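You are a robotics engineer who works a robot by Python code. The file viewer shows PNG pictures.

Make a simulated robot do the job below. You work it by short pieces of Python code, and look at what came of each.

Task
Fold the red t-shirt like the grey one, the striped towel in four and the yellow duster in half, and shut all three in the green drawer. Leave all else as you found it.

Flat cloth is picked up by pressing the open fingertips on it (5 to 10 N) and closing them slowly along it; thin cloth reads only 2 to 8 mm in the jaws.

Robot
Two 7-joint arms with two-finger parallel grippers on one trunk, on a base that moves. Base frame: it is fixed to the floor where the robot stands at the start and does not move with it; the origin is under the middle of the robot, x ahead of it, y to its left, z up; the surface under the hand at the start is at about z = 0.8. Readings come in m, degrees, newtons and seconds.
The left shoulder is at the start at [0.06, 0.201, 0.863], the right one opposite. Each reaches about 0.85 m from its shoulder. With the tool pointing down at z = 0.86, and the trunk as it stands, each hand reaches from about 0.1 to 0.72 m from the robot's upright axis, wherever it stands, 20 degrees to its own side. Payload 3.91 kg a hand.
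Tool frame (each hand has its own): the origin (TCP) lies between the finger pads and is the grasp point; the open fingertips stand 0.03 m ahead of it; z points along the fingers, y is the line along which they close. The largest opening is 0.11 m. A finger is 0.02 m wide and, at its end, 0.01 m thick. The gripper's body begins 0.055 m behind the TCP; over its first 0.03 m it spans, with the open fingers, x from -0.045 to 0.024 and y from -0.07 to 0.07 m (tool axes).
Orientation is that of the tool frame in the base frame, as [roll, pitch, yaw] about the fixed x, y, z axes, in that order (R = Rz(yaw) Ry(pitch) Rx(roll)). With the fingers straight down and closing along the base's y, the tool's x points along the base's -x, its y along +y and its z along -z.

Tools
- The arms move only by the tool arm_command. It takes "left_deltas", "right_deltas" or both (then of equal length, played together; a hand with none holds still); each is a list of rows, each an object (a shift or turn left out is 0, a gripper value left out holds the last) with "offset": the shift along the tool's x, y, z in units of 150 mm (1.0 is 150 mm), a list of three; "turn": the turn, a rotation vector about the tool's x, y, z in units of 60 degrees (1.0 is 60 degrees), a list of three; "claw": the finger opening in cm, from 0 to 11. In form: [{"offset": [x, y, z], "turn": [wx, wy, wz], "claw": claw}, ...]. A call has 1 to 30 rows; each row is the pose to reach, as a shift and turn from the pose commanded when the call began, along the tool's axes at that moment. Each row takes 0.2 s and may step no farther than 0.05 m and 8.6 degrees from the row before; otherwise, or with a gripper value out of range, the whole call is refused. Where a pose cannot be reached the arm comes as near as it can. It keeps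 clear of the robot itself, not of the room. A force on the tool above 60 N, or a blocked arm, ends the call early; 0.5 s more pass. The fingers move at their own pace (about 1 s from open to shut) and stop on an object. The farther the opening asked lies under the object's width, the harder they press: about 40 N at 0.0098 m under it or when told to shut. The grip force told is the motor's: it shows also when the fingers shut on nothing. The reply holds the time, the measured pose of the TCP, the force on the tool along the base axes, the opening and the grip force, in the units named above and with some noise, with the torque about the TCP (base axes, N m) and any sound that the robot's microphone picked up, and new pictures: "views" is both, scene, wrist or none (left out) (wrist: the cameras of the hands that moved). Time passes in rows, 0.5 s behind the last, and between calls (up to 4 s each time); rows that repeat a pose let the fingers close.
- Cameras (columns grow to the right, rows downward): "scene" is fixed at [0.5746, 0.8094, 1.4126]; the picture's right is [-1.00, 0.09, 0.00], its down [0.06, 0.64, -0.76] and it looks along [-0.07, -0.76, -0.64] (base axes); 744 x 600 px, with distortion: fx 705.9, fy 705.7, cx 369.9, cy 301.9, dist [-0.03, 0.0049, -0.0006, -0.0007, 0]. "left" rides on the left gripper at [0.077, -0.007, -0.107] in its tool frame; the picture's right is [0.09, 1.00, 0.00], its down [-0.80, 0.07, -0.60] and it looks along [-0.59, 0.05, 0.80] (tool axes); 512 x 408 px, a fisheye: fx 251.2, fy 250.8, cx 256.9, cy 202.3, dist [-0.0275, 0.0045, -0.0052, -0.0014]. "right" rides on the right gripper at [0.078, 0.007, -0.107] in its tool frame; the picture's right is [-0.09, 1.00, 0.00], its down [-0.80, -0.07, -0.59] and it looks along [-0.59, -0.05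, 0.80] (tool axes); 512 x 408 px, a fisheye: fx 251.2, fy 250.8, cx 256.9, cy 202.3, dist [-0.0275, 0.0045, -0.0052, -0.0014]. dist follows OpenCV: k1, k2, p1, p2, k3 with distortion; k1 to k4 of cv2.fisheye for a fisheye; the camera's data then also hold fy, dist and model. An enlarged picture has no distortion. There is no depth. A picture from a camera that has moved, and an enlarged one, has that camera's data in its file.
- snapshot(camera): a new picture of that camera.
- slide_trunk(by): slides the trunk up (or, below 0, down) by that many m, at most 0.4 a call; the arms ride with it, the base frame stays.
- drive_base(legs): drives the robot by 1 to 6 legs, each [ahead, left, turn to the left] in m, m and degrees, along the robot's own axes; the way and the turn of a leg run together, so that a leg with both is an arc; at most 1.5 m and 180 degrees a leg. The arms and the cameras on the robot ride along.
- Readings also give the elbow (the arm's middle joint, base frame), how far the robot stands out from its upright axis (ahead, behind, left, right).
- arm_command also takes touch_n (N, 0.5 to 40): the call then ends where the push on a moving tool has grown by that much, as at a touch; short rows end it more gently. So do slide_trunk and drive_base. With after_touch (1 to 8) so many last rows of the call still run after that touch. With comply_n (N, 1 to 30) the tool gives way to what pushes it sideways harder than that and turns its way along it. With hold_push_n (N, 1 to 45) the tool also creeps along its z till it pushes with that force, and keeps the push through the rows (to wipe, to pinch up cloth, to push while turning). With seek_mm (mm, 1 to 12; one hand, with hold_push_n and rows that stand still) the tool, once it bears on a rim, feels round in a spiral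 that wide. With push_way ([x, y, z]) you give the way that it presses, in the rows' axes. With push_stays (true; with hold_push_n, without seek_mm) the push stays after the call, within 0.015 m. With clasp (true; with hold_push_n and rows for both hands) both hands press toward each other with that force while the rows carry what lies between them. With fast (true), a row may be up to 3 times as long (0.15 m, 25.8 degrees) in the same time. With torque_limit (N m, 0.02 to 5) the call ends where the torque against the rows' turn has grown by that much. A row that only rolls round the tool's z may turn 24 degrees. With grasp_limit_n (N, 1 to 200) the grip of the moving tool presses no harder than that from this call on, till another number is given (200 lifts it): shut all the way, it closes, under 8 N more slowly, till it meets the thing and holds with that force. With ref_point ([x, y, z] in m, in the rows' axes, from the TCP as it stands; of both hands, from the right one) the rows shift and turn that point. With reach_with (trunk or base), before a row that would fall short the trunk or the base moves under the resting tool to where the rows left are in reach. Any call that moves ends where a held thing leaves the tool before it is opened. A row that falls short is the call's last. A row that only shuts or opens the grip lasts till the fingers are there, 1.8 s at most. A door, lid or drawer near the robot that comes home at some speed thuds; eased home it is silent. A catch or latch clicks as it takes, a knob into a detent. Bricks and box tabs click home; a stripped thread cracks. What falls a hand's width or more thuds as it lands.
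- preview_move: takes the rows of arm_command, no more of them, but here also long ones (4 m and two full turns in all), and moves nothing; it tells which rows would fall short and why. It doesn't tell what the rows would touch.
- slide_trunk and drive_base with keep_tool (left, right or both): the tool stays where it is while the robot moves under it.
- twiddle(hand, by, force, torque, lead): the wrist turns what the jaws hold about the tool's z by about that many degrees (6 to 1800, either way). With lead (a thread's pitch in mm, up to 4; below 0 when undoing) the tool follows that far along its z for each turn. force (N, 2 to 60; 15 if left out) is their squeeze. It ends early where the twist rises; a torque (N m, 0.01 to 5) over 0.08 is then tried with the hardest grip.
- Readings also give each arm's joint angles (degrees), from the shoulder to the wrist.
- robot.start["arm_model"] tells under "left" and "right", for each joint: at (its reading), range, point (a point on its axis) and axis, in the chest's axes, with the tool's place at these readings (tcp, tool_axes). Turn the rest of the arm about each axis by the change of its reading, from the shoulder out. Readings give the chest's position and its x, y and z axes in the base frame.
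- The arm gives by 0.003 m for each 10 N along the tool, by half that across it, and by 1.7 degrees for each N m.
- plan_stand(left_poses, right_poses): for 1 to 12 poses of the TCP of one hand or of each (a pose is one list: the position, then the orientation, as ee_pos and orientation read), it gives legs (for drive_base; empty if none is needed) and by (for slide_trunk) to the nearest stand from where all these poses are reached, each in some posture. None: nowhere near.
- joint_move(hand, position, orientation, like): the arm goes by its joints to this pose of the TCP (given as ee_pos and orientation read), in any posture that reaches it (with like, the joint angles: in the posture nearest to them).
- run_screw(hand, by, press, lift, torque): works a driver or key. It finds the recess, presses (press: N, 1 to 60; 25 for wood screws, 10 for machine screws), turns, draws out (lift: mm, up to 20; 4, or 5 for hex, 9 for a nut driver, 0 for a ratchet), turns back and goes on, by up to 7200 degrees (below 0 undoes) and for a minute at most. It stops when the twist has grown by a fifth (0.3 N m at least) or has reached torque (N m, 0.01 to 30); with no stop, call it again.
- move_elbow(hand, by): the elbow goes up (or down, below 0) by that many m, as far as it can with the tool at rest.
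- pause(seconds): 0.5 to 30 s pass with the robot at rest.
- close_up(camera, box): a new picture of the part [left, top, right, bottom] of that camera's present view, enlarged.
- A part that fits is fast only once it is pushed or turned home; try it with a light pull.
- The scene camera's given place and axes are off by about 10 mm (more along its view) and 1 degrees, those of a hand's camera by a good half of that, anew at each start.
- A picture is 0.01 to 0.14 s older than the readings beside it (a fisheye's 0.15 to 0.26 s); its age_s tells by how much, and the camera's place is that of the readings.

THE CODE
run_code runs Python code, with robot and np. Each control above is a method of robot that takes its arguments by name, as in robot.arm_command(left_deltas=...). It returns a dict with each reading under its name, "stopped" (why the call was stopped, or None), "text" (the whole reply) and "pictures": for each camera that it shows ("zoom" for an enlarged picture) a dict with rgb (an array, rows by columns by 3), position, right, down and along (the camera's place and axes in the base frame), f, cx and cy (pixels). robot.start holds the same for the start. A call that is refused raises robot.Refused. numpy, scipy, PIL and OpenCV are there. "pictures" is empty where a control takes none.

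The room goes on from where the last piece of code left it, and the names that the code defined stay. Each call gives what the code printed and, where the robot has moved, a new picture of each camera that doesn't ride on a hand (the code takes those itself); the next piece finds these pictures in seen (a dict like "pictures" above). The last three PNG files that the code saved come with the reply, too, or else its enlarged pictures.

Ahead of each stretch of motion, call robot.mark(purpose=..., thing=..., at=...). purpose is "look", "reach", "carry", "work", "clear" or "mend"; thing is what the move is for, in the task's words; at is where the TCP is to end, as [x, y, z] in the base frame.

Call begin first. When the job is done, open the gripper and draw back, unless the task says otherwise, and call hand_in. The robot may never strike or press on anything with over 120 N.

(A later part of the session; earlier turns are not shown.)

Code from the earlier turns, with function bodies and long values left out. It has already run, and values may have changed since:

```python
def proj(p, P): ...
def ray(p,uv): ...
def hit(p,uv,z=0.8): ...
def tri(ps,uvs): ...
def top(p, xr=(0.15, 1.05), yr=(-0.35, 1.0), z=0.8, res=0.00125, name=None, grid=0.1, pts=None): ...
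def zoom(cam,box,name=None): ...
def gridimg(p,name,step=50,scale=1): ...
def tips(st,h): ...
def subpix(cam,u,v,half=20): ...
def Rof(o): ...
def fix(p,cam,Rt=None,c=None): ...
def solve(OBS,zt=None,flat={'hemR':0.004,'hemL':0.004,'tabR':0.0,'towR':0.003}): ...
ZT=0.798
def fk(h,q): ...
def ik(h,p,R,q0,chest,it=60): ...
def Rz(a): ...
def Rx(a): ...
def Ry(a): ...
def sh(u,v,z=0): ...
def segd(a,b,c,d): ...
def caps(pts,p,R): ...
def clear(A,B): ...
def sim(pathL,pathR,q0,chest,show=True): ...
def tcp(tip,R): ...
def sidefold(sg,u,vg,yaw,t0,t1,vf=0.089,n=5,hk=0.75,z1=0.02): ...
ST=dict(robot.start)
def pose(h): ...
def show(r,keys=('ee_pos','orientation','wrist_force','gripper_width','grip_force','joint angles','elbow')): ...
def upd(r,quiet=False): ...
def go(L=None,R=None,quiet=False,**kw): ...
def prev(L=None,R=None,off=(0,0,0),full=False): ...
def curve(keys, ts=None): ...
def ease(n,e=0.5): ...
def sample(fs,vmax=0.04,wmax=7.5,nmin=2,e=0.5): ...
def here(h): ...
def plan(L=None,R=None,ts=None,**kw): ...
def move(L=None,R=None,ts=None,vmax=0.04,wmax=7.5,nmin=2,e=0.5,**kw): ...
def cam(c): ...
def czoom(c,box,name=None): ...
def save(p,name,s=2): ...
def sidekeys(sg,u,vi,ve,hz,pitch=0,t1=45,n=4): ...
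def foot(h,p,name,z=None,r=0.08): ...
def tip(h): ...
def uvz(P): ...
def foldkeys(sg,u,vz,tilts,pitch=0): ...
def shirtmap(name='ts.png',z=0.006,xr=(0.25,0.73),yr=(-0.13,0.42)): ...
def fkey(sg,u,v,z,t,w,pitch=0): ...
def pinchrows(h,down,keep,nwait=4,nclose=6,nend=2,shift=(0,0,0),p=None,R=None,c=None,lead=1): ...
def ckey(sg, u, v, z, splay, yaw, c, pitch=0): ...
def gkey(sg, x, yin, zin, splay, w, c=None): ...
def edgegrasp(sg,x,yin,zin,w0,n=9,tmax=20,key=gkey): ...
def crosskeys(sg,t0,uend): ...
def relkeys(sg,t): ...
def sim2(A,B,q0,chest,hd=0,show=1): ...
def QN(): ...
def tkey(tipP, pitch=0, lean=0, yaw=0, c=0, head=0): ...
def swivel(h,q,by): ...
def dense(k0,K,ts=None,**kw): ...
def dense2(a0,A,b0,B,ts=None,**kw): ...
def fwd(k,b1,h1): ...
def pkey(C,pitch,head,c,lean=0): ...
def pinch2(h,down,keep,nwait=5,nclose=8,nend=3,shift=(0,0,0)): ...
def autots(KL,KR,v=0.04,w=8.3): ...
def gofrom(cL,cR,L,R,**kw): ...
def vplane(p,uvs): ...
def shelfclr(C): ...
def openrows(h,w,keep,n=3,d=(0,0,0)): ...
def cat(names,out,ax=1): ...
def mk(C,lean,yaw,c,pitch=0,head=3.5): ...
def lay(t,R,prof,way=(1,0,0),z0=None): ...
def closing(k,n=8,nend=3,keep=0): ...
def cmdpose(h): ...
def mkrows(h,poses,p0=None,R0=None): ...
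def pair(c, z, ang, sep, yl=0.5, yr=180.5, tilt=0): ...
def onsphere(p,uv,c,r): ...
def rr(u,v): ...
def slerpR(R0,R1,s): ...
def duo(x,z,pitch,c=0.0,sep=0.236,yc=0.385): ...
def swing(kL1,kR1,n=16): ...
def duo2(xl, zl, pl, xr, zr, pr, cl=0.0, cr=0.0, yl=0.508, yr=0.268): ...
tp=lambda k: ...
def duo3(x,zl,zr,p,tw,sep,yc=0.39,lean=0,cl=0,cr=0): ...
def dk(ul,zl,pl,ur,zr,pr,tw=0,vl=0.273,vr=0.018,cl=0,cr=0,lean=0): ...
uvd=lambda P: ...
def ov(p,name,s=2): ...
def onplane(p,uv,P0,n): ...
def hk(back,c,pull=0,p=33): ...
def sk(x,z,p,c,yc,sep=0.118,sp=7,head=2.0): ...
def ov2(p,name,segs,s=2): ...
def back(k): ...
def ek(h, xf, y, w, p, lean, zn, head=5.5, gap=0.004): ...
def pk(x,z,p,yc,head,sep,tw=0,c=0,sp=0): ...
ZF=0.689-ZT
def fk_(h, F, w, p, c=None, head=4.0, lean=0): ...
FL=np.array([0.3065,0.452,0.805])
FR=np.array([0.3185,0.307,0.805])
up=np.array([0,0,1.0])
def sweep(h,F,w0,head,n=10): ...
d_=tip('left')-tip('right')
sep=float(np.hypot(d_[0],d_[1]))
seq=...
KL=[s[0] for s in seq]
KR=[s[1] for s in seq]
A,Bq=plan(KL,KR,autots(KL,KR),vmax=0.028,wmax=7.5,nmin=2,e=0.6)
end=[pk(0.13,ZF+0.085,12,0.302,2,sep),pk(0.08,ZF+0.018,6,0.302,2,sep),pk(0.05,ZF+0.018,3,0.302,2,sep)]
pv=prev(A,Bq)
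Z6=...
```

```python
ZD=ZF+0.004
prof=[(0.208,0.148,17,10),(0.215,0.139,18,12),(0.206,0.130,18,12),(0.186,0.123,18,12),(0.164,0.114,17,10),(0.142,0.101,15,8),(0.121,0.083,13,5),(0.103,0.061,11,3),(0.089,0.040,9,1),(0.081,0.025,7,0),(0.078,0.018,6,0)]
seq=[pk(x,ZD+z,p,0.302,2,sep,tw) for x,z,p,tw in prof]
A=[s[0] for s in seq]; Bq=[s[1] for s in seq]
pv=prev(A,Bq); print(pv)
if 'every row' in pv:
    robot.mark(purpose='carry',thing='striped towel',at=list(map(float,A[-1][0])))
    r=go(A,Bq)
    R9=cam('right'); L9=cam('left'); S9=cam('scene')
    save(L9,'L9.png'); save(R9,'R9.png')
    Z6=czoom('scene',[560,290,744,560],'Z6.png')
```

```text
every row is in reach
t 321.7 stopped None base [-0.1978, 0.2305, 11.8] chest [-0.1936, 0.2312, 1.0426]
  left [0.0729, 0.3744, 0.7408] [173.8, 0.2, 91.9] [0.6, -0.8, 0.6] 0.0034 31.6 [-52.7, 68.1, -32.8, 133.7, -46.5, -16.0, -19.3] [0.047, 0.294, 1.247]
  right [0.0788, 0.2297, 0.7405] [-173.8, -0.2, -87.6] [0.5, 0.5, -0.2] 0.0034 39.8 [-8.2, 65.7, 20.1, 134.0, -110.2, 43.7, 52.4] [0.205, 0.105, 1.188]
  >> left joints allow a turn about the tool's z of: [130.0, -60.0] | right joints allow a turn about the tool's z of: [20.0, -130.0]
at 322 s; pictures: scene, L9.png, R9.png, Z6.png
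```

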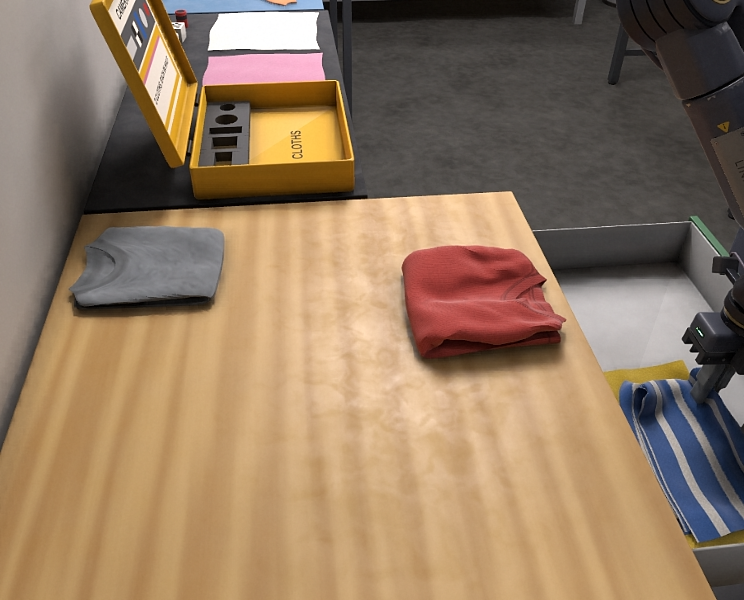

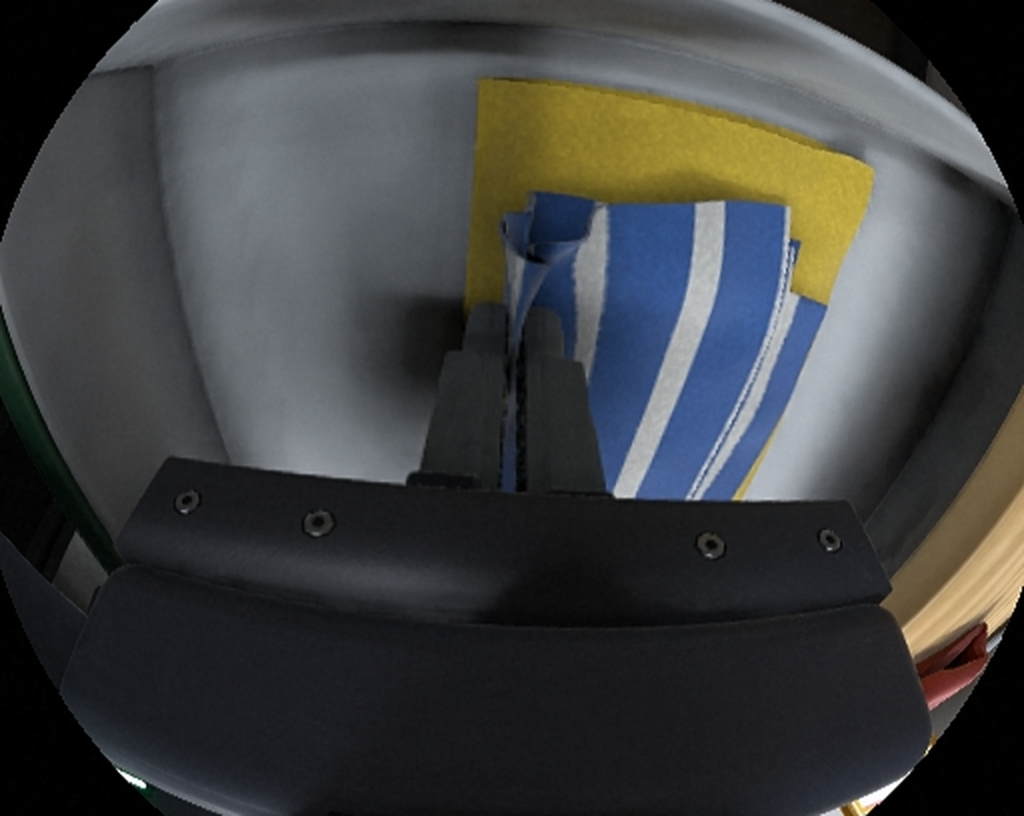

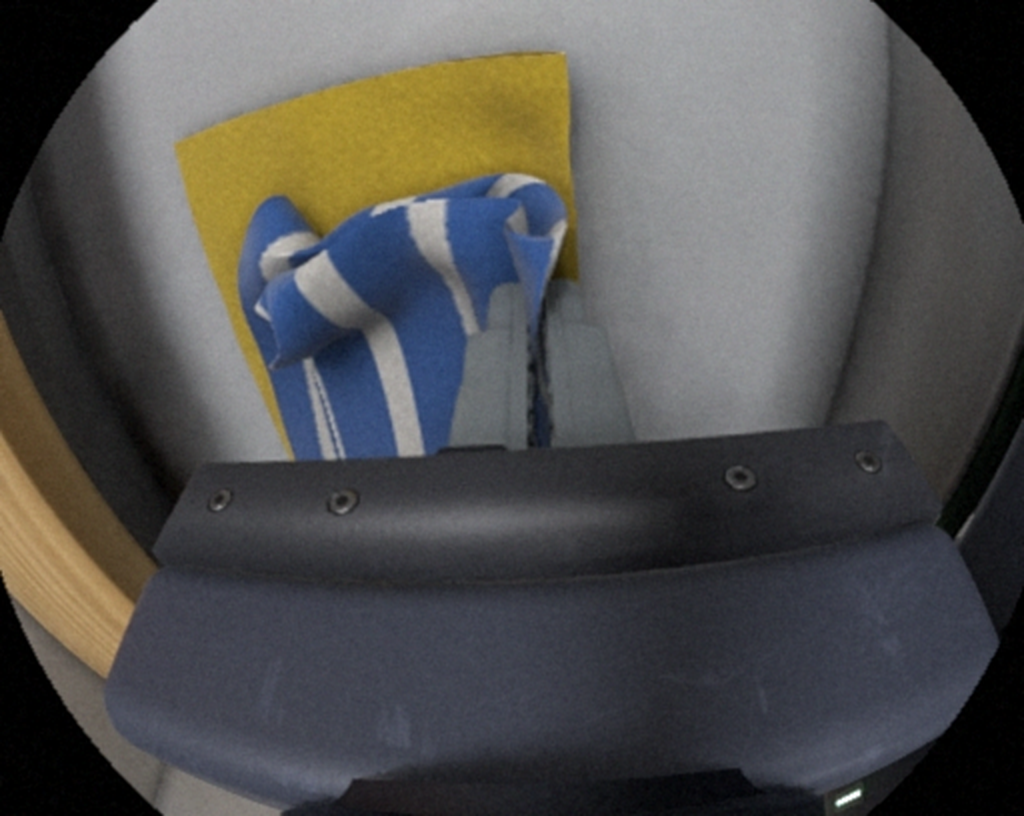

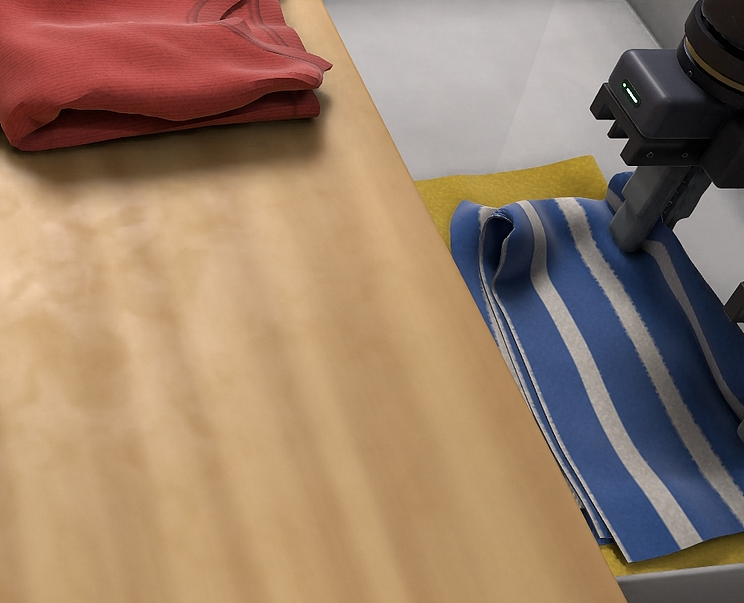

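```python
ZR=czoom('right',[100,70,290,230],'ZR.png'); Z6=czoom('scene',[605,360,705,440],'Z6.png')
for nm,uv,z in [('botR',(138,98),0.697),('botfar',(120,135),0.70),('edge',(145,228),0.695)]: print(nm,hit(R9,uv,z))
for nm,uv,z in [('L1',(394,103),0.70),('L2',(399,120),0.698),('L4',(412,153),0.695),('nearL',(266,96),0.70)]: print(nm,hit(L9,uv,z))
```

```text
botR [[0.1699 0.1899 0.697 ]]
botfar [[0.1915 0.2144 0.7   ]]
edge [[0.2047 0.3117 0.695 ]]
L1 [[0.1633 0.426  0.7   ]]
L2 [[0.1736 0.4147 0.698 ]]
L4 [[0.2009 0.3904 0.695 ]]
nearL [[0.0778 0.415  0.7   ]]
at 322 s; pictures: ZR.png, Z6.png
```

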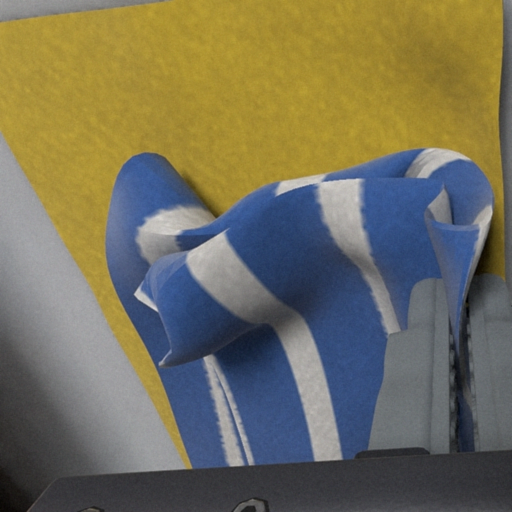

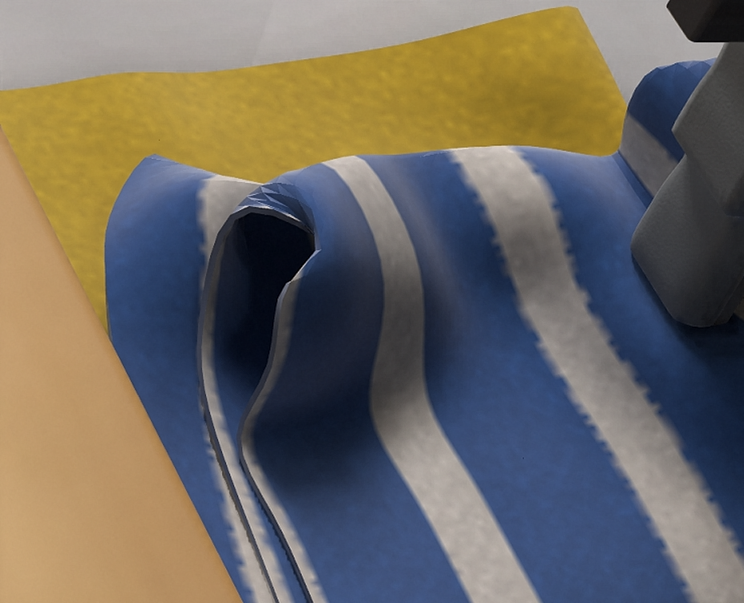

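```python
Q=[(0.074,0.016,5,0.0),(0.072,0.015,5,1.2),(0.069,0.016,4,2.0),(0.065,0.020,3,2.3),(0.062,0.028,2,2.4),(0.061,0.040,1,2.4),(0.066,0.056,1,2.4),(0.08,0.075,2,2.4),(0.098,0.088,3,2.4),(0.11,0.092,4,2.4)]
seq=[pk(x,ZD+z,p,0.302,2,sep+0.02*max(0,(z-0.04)/0.05),0,c=c) for x,z,p,c in Q]
A=[s[0] for s in seq]; Bq=[s[1] for s in seq]
pv=prev(A,Bq); print(pv)
if 'every row' in pv:
    robot.mark(purpose='clear',thing='striped towel',at=list(map(float,A[-1][0])))
    r=go(A,Bq)
    R9=cam('right'); L9=cam('left'); S9=cam('scene')
    save(L9,'L9.png'); save(R9,'R9.png')
    Z6=czoom('scene',[590,340,744,565],'Z6.png')
```

```text
every row is in reach
t 324.9 stopped None base [-0.1978, 0.2305, 11.8] chest [-0.1936, 0.2314, 1.0426]
  left [0.1049, 0.3839, 0.8135] [176.2, -0.1, 92.3] [0.4, -0.2, 0.6] 0.0233 0.1 [-28.7, 43.1, -8.3, 130.0, -51.9, 17.6, -27.1] [0.023, 0.464, 1.313]
  right [0.1105, 0.2184, 0.8149] [-175.9, -0.2, -88.2] [0.4, -0.1, -0.6] 0.0233 0.0 [-3.7, 47.1, 25.8, 133.9, -81.6, 40.0, 23.1] [0.16, 0.036, 1.265]
  >> left joints allow a turn about the tool's z of: [160.0, -310.0] | right joints allow a turn about the tool's z of: [290.0, -190.0]
at 325 s; pictures: scene, L9.png, R9.png, Z6.png
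```

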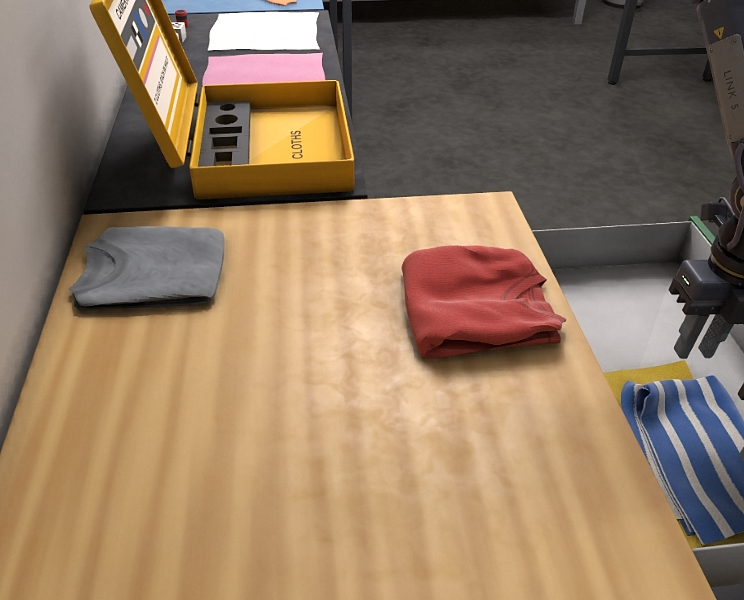

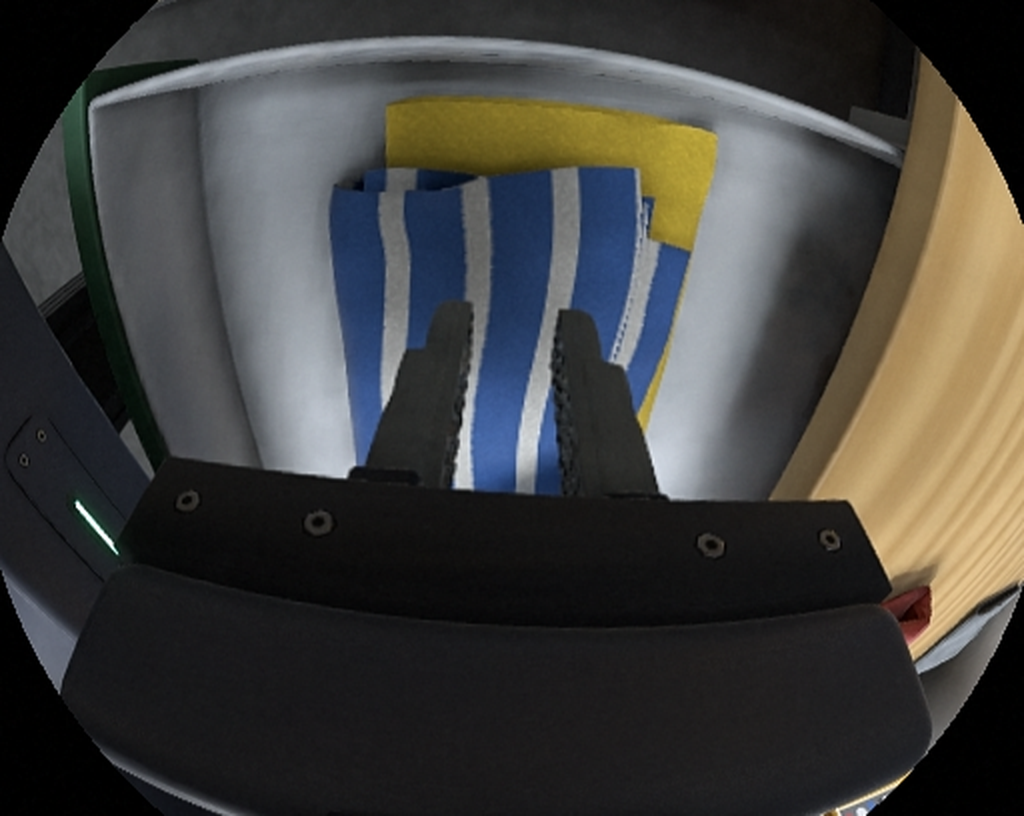

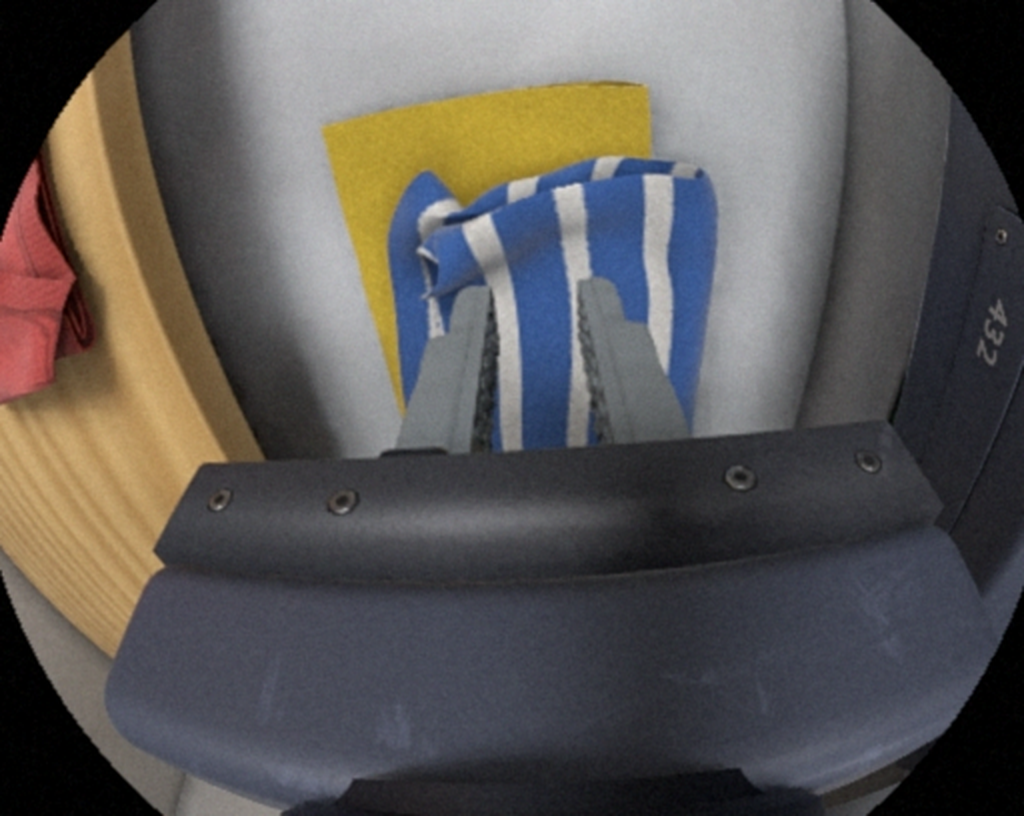

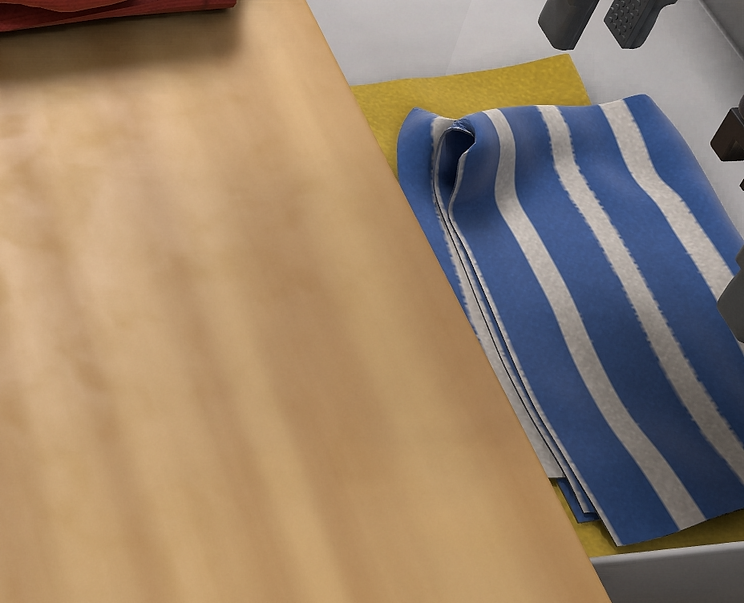

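```python
ZL=czoom('left',[150,60,370,200],'ZL.png')
T1=top(L9,xr=(0.0,0.26),yr=(0.13,0.48),z=0.70,res=0.0005,name='t1.png',grid=0.05); T2=top(R9,xr=(0.0,0.26),yr=(0.13,0.48),z=0.70,res=0.0005,name='t2.png',grid=0.05); cat(['t1.png','t2.png'],'c.png',0)
print('L1',tri([L9,Z6],[(318.5,84.5),(618,545)]),'L3',tri([L9,Z6],[(327,99.5),(578,523)]))
print('R top',tri([R9,Z6],[(212,148),(474,142)]),tri([R9,Z6],[(210,124),(447,128)]),'R bot',tri([R9,Z6],[(214,85),(415,107)]))
```

```text
L1 (array([0.1626, 0.4264, 0.6918]), [0.0006, 0.0006]) L3 (array([0.1741, 0.4138, 0.69  ]), [0.001, 0.001])
R top (array([0.1626, 0.2365, 0.7326]), [0.0013, 0.0013]) (array([0.1652, 0.2181, 0.7221]), [0.0003, 0.0003]) R bot (array([0.1637, 0.1869, 0.7028]), [0.0011, 0.0011])
at 325 s; pictures: ZL.png, c.png
```

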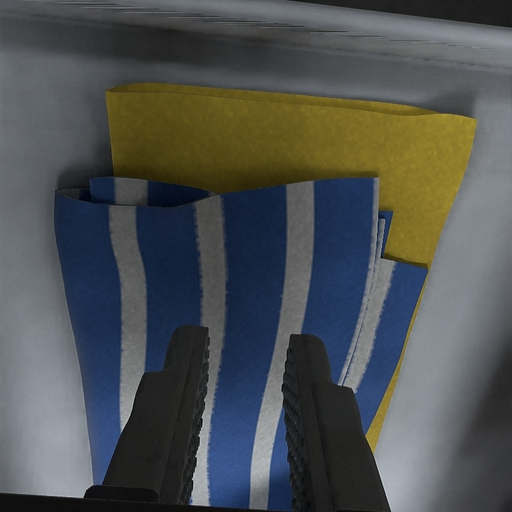

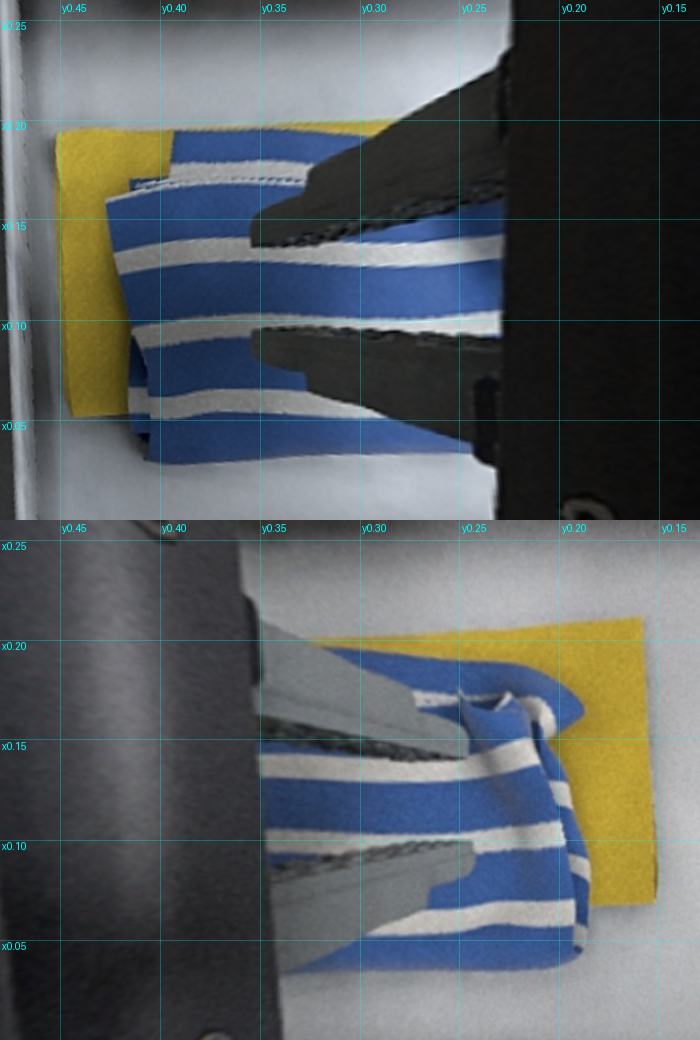

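```python
def tk2(h,x,y,z,p=9,c=1.0): return tkey([x,y,z-ZT],p,0,-90 if h=='left' else 90,c,head=2)
SL=np.array([0.140,0.394]); SR=np.array([0.140,0.247]); dL=np.array([0.026,-0.018]); dR=np.array([0.010,-0.021])
KL=[tk2('left',0.132,0.392,0.745,7,1.4),tk2('left',*SL,0.703)]; KR=[tk2('right',0.134,0.245,0.752,7,1.4),tk2('right',*SR,0.705)]
A,Bq=plan(KL,KR,[0,0.5,1],vmax=0.02,wmax=7,nmin=2,e=0.6)
print(len(A),prev(A,Bq))
robot.mark(purpose='mend',thing='striped towel',at=list(map(float,tk2('left',*(SL+dL),0.70)[0])))
r=go(A,Bq)
ss=[0]*4+[0.08,0.22,0.38,0.54,0.70,0.85,0.95,1,1]
A=[tk2('left',*(SL+dL*s),0.702) for s in ss]; Bq=[tk2('right',*(SR+dR*s),0.704) for s in ss]
r=go(A,Bq,hold_push_n=2.5)
print(tip('left'),tip('right'))
R9=cam('right'); L9=cam('left'); S9=cam('scene')
save(L9,'L9.png',1); save(R9,'R9.png',1); cat(['L9.png','R9.png'],'c.png')
Z6=czoom('scene',[590,340,744,565],'Z6.png')
```

```text
6 every row is in reach
t 327.1 stopped None base [-0.1978, 0.2305, 11.8] chest [-0.1934, 0.2314, 1.0426]
  left [0.1348, 0.3942, 0.7332] [171.0, 0.1, 91.9] [0.2, 0.3, 0.5] 0.0105 0.0 [-43.4, 66.5, -32.0, 124.6, -54.0, -10.9, -19.2] [0.073, 0.338, 1.242]
  right [0.1352, 0.2474, 0.7339] [-171.0, 0.2, -87.9] [1.0, 0.2, -0.3] 0.0105 0.2 [-7.8, 64.5, 17.2, 125.6, -106.0, 40.2, 42.5] [0.203, 0.1, 1.193]
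  >> left joints allow a turn about the tool's z of: [160.0, -360.0] | right joints allow a turn about the tool's z of: [160.0, -170.0]
t 329.8 stopped None base [-0.1978, 0.2305, 11.8] chest [-0.1934, 0.2314, 1.0426]
  left [0.1622, 0.3764, 0.7284] [171.0, 0.1, 91.9] [0.0, -0.1, 1.2] 0.0105 0.8 [-38.6, 65.5, -24.7, 118.4, -56.3, -2.5, -17.8] [0.084, 0.362, 1.24]
  right [0.1468, 0.2257, 0.7266] [-171.0, 0.2, -87.9] [0.3, 1.0, 1.9] 0.0105 0.0 [-4.3, 63.8, 14.9, 126.2, -110.0, 38.5, 41.8] [0.207, 0.081, 1.191]
  >> left joints allow a turn about the tool's z of: [190.0, -340.0] | right joints allow a turn about the tool's z of: [170.0, -200.0]
[0.16689217 0.37650391 0.69876939] [0.15148609 0.22597533 0.69696953]
at 330 s; pictures: scene, c.png, Z6.png
```

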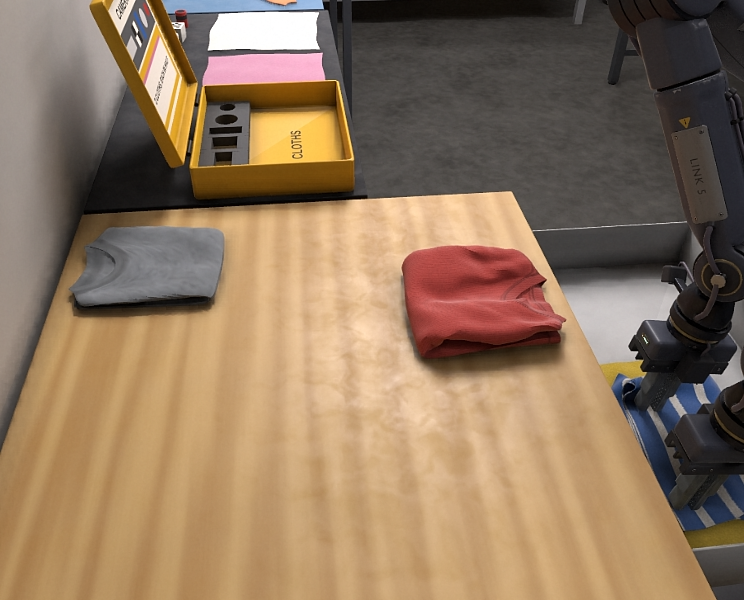

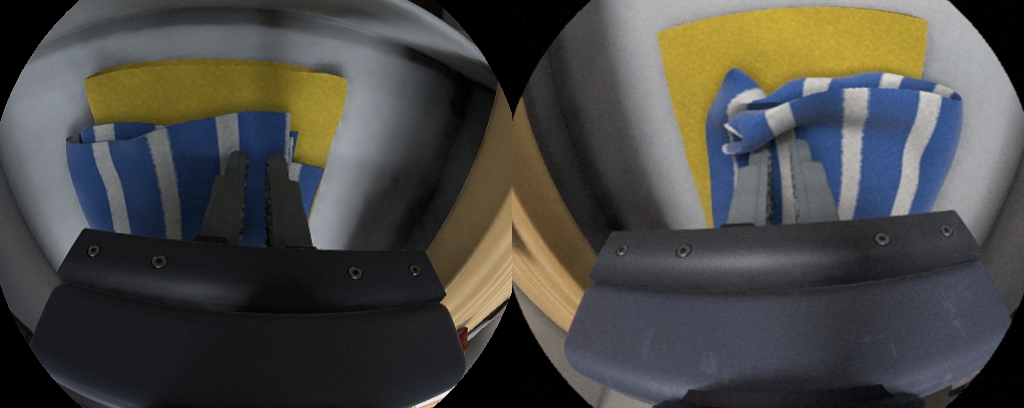

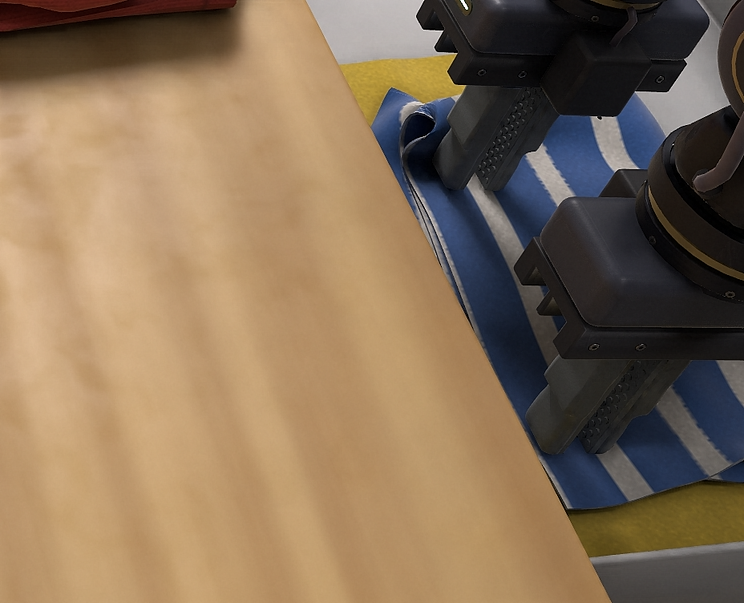

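```python
for nm,uv,z in [('L1',(289,113),0.695),('L3',(297,131),0.693),('L4',(325,167),0.692),('fold',(67,139),0.70),('dusA',(348,77),0.69),('dusF',(85,78),0.69)]: print(nm,np.round(hit(L9,uv,z)[0],4))
for nm,uv,z in [('Rbot',(733-512,68),0.70),('fold',(961-512,97),0.70),('dusB',(659-512,33),0.69),('dusF',(926-512,20),0.69)]: print(nm,np.round(hit(R9,uv,z)[0],4))
ZL=czoom('left',[230,60,370,200],'ZL.png'); ZR=czoom('right',[170,40,330,200],'ZR.png'); cat(['ZL.png','ZR.png'],'c.png')
```

```text
L1 [0.1821 0.4099 0.695 ]
L3 [0.1896 0.3987 0.693 ]
L4 [0.2147 0.3748 0.692 ]
fold [0.0505 0.3975 0.7   ]
dusA [0.2164 0.4367 0.69  ]
dusF [0.0634 0.4311 0.69  ]
Rbot [0.1745 0.1725 0.7   ]
fold [0.0489 0.1783 0.7   ]
dusB [0.2222 0.1432 0.69  ]
dusF [0.0708 0.1385 0.69  ]
at 330 s; pictures: c.png
```

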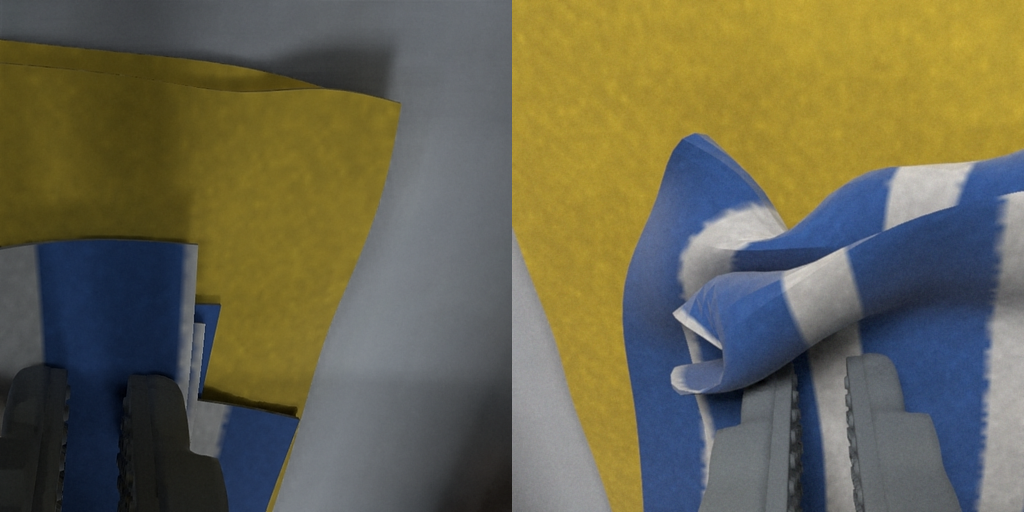

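```python
def tk3(h,x,y,z,c,p=1): return tkey([x,y,z-ZT],p,0,-90 if h=='left' else 90,c,head=2)
PL=np.array([0.128,0.378]); PR=np.array([0.125,0.232])
A=[tk3('left',0.165,0.377,0.706,1.0,9),tk3('left',0.157,0.377,0.715,1.8,7),tk3('left',0.143,0.378,0.717,2.8,4),tk3('left',0.131,0.378,0.713,3.4,2),tk3('left',*PL,0.705,3.4),tk3('left',*PL,0.702,3.4)]
Bq=[tk3('right',0.150,0.228,0.706,1.0,9),tk3('right',0.144,0.231,0.716,1.8,7),tk3('right',0.135,0.232,0.719,2.8,4),tk3('right',0.127,0.232,0.714,3.4,2),tk3('right',*PR,0.705,3.4),tk3('right',*PR,0.702,3.4)]
pv=prev(A,Bq); print(pv)
robot.mark(purpose='mend',thing='striped towel',at=list(map(float,A[-1][0])))
r=go(A,Bq)
r=go(pinch2('left',0.003,0.85,nwait=4),pinch2('right',0.004,-0.45,nwait=4),hold_push_n=6,grasp_limit_n=35)
print(tip('left'),tip('right'))
R9=cam('right'); L9=cam('left'); S9=cam('scene')
save(L9,'L9.png'); save(R9,'R9.png')
Z6=czoom('scene',[590,340,744,565],'Z6.png')
```

```text
every row is in reach
t 331.6 stopped None base [-0.1978, 0.2305, 11.8] chest [-0.1933, 0.2315, 1.0426]
  left [0.1276, 0.3773, 0.7322] [178.8, -0.2, 92.1] [0.0, 0.1, 1.0] 0.0338 0.1 [-27.7, 60.8, -12.2, 120.2, -56.6, 10.3, -22.6] [0.092, 0.425, 1.245]
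  right [0.1242, 0.2325, 0.7309] [-179.1, -0.4, -88.1] [1.0, -0.2, 0.2] 0.0342 0.1 [-4.8, 63.0, 16.2, 124.7, -93.8, 34.8, 28.8] [0.205, 0.082, 1.195]
  >> left joints allow a turn about the tool's z of: [170.0, -320.0] | right joints allow a turn about the tool's z of: [140.0, -200.0]
t 335.0 stopped None base [-0.1977, 0.2305, 11.8] chest [-0.1938, 0.2314, 1.0426]
  left [0.1398, 0.3775, 0.7254] [179.3, -0.4, 92.2] [-1.4, -0.3, 6.3] 0.0023 34.3 [-24.6, 61.9, -9.6, 117.0, -55.9, 13.3, -24.7] [0.099, 0.437, 1.235]
  right [0.1308, 0.2325, 0.724] [-179.2, 0.0, -88.2] [-0.1, 0.8, 5.2] 0.0021 40.0 [-4.1, 63.9, 15.4, 123.2, -94.1, 33.8, 27.6] [0.208, 0.081, 1.19]
  >> left joints allow a turn about the tool's z of: [160.0, -320.0] | right joints allow a turn about the tool's z of: [150.0, -200.0]
[0.1401582  0.37772334 0.69540297] [0.13121866 0.23251316 0.69400292]
at 335 s; pictures: scene, L9.png, R9.png, Z6.png
```

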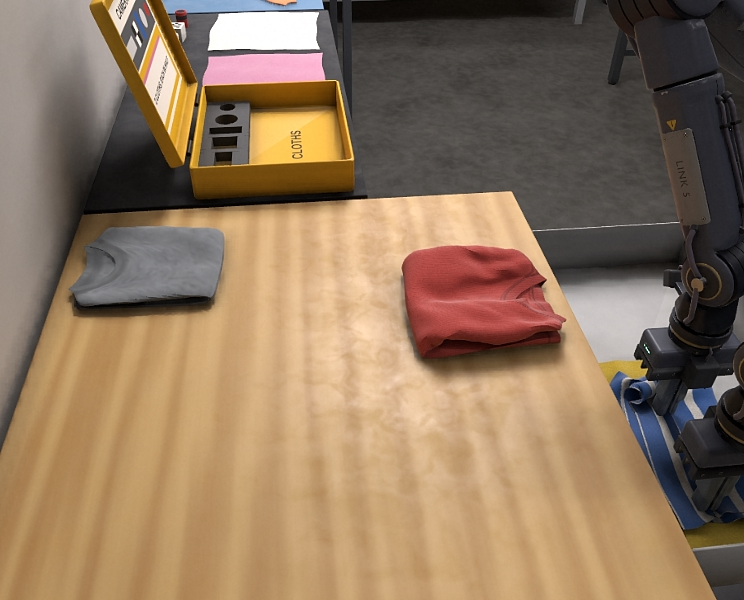

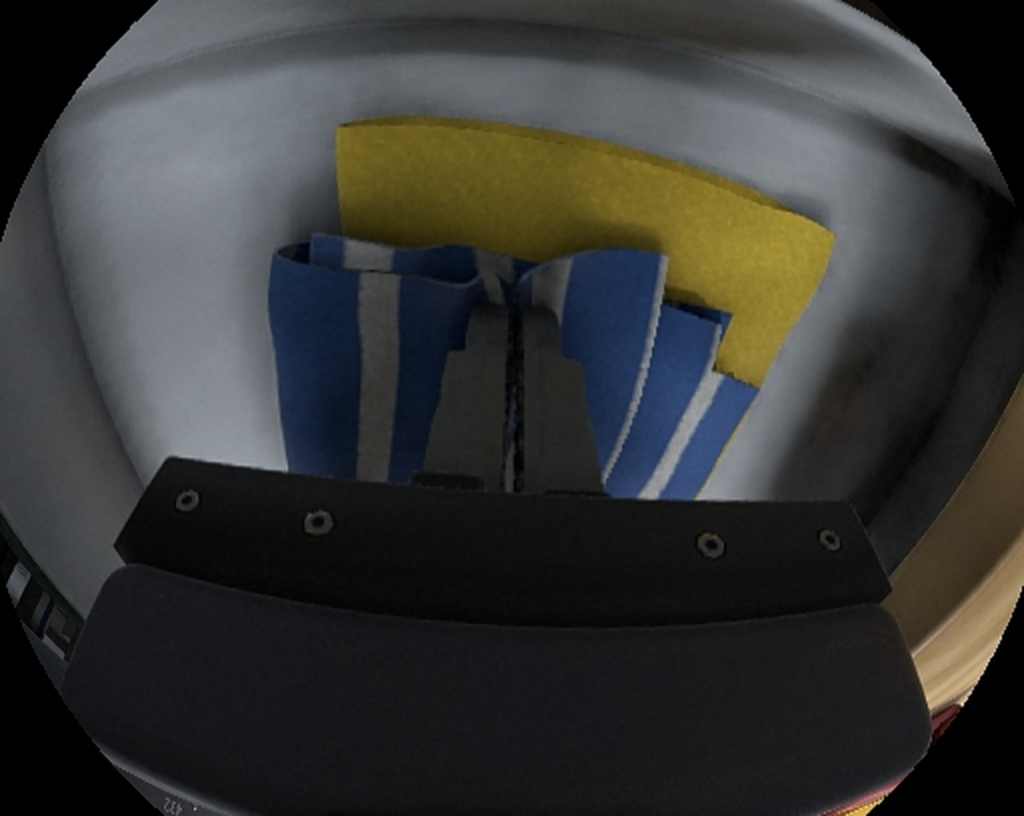

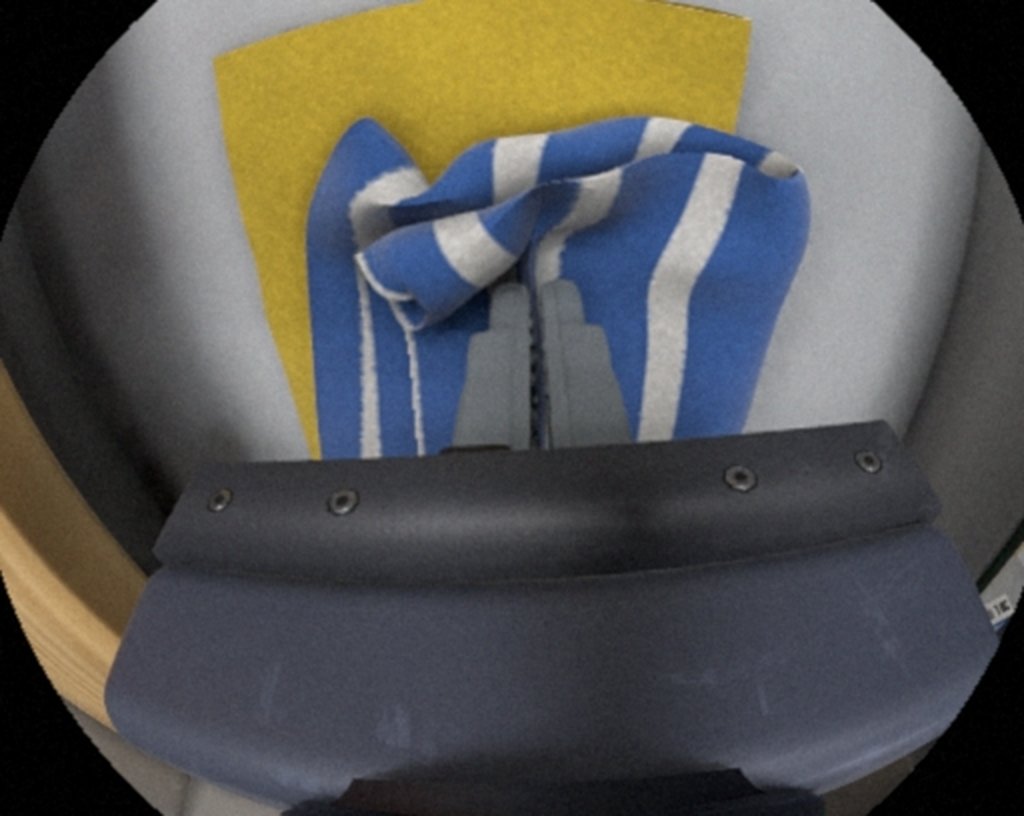

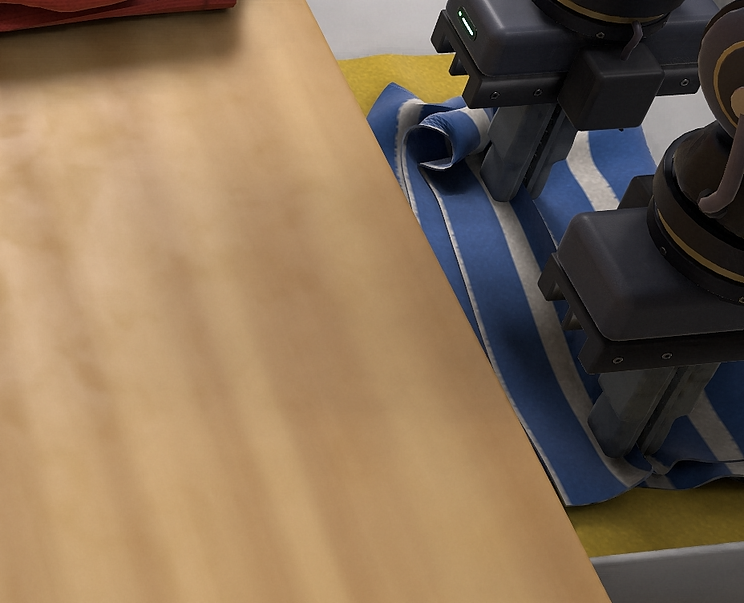

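```python
for nm,uv,z in [('L1',(333,129),0.70),('L3',(365.5,157.5),0.693),('L4',(380,193),0.692),('fold',(136,127),0.70),('infold',(156,118),0.697),('dusA',(417,118),0.69),('dusF',(168,63),0.69)]: print(nm,np.round(hit(L9,uv,z)[0],4))
for nm,uv,z in [('Rbot',(182,59),0.70),('fold',(402,87),0.70),('dusB',(107,30),0.69),('dusF',(375,10),0.69),('L1edge',(211,225),0.697),('L2edge',(187,225),0.696),('L4edge',(159,225),0.693)]: print(nm,np.round(hit(R9,uv,z)[0],4))
print(tri([R9,Z6],[(208,164),(447,168)]),tri([R9,Z6],[(179,129),(410,130)]))
```

```text
L1 [0.1782 0.4092 0.7   ]
L3 [0.2072 0.3928 0.693 ]
L4 [0.2294 0.3677 0.692 ]
fold [0.0688 0.3998 0.7   ]
infold [0.0806 0.4044 0.697 ]
dusA [0.2381 0.4267 0.69  ]
dusF [0.0851 0.4352 0.69  ]
Rbot [0.1726 0.1707 0.7   ]
fold [0.0565 0.1868 0.7   ]
dusB [0.2206 0.1402 0.69  ]
dusF [0.0701 0.1436 0.69  ]
L1edge [0.1751 0.2833 0.697 ]
L2edge [0.1938 0.2838 0.696 ]
L4edge [0.2189 0.2861 0.693 ]
(array([0.1656, 0.23  , 0.706 ]), [0.0004, 0.0004]) (array([0.1768, 0.2066, 0.7091]), [0.0005, 0.0005])
at 335 s; pictures: none, as the robot has not moved
```

```python
a0=tip('left'); b0_=tip('right'); dL=np.array([0.021,-0.023,0]); dR=np.array([0.010,-0.022,0])
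sh=[(0.0,0.006),(0.12,0.013),(0.35,0.016),(0.62,0.016),(0.85,0.013),(1.0,0.009),(1.0,0.006)]
A=[tk3('left',*(a0+dL*s+up*z),0,1+2*s) for s,z in sh]; Bq=[tk3('right',*(b0_+dR*s+up*z),0,1+1*s) for s,z in sh]
print(prev(A,Bq))
robot.mark(purpose='mend',thing='striped towel',at=list(map(float,A[-1][0])))
r=go(A,Bq)
R9=cam('right'); L9=cam('left'); S9=cam('scene')
save(L9,'L9.png'); save(R9,'R9.png')
Z6=czoom('scene',[590,340,744,565],'Z6.png')
```

```text
every row is in reach
t 336.9 stopped None base [-0.1978, 0.2305, 11.8] chest [-0.1932, 0.2314, 1.0426]
  left [0.1602, 0.3548, 0.7324] [176.8, 0.5, 91.9] [-0.2, -0.4, 0.5] 0.0023 34.5 [-26.7, 62.0, -8.2, 114.4, -54.9, 14.1, -23.7] [0.097, 0.427, 1.238]
  right [0.1404, 0.2107, 0.73] [-177.9, 0.0, -87.8] [0.8, 1.2, 0.9] 0.0021 40.1 [-1.9, 60.9, 13.8, 125.6, -97.3, 32.8, 27.4] [0.204, 0.063, 1.201]
  >> left joints allow a turn about the tool's z of: [160.0, -310.0] | right joints allow a turn about the tool's z of: [150.0, -280.0]
at 340 s; pictures: scene, L9.png, R9.png, Z6.png
```

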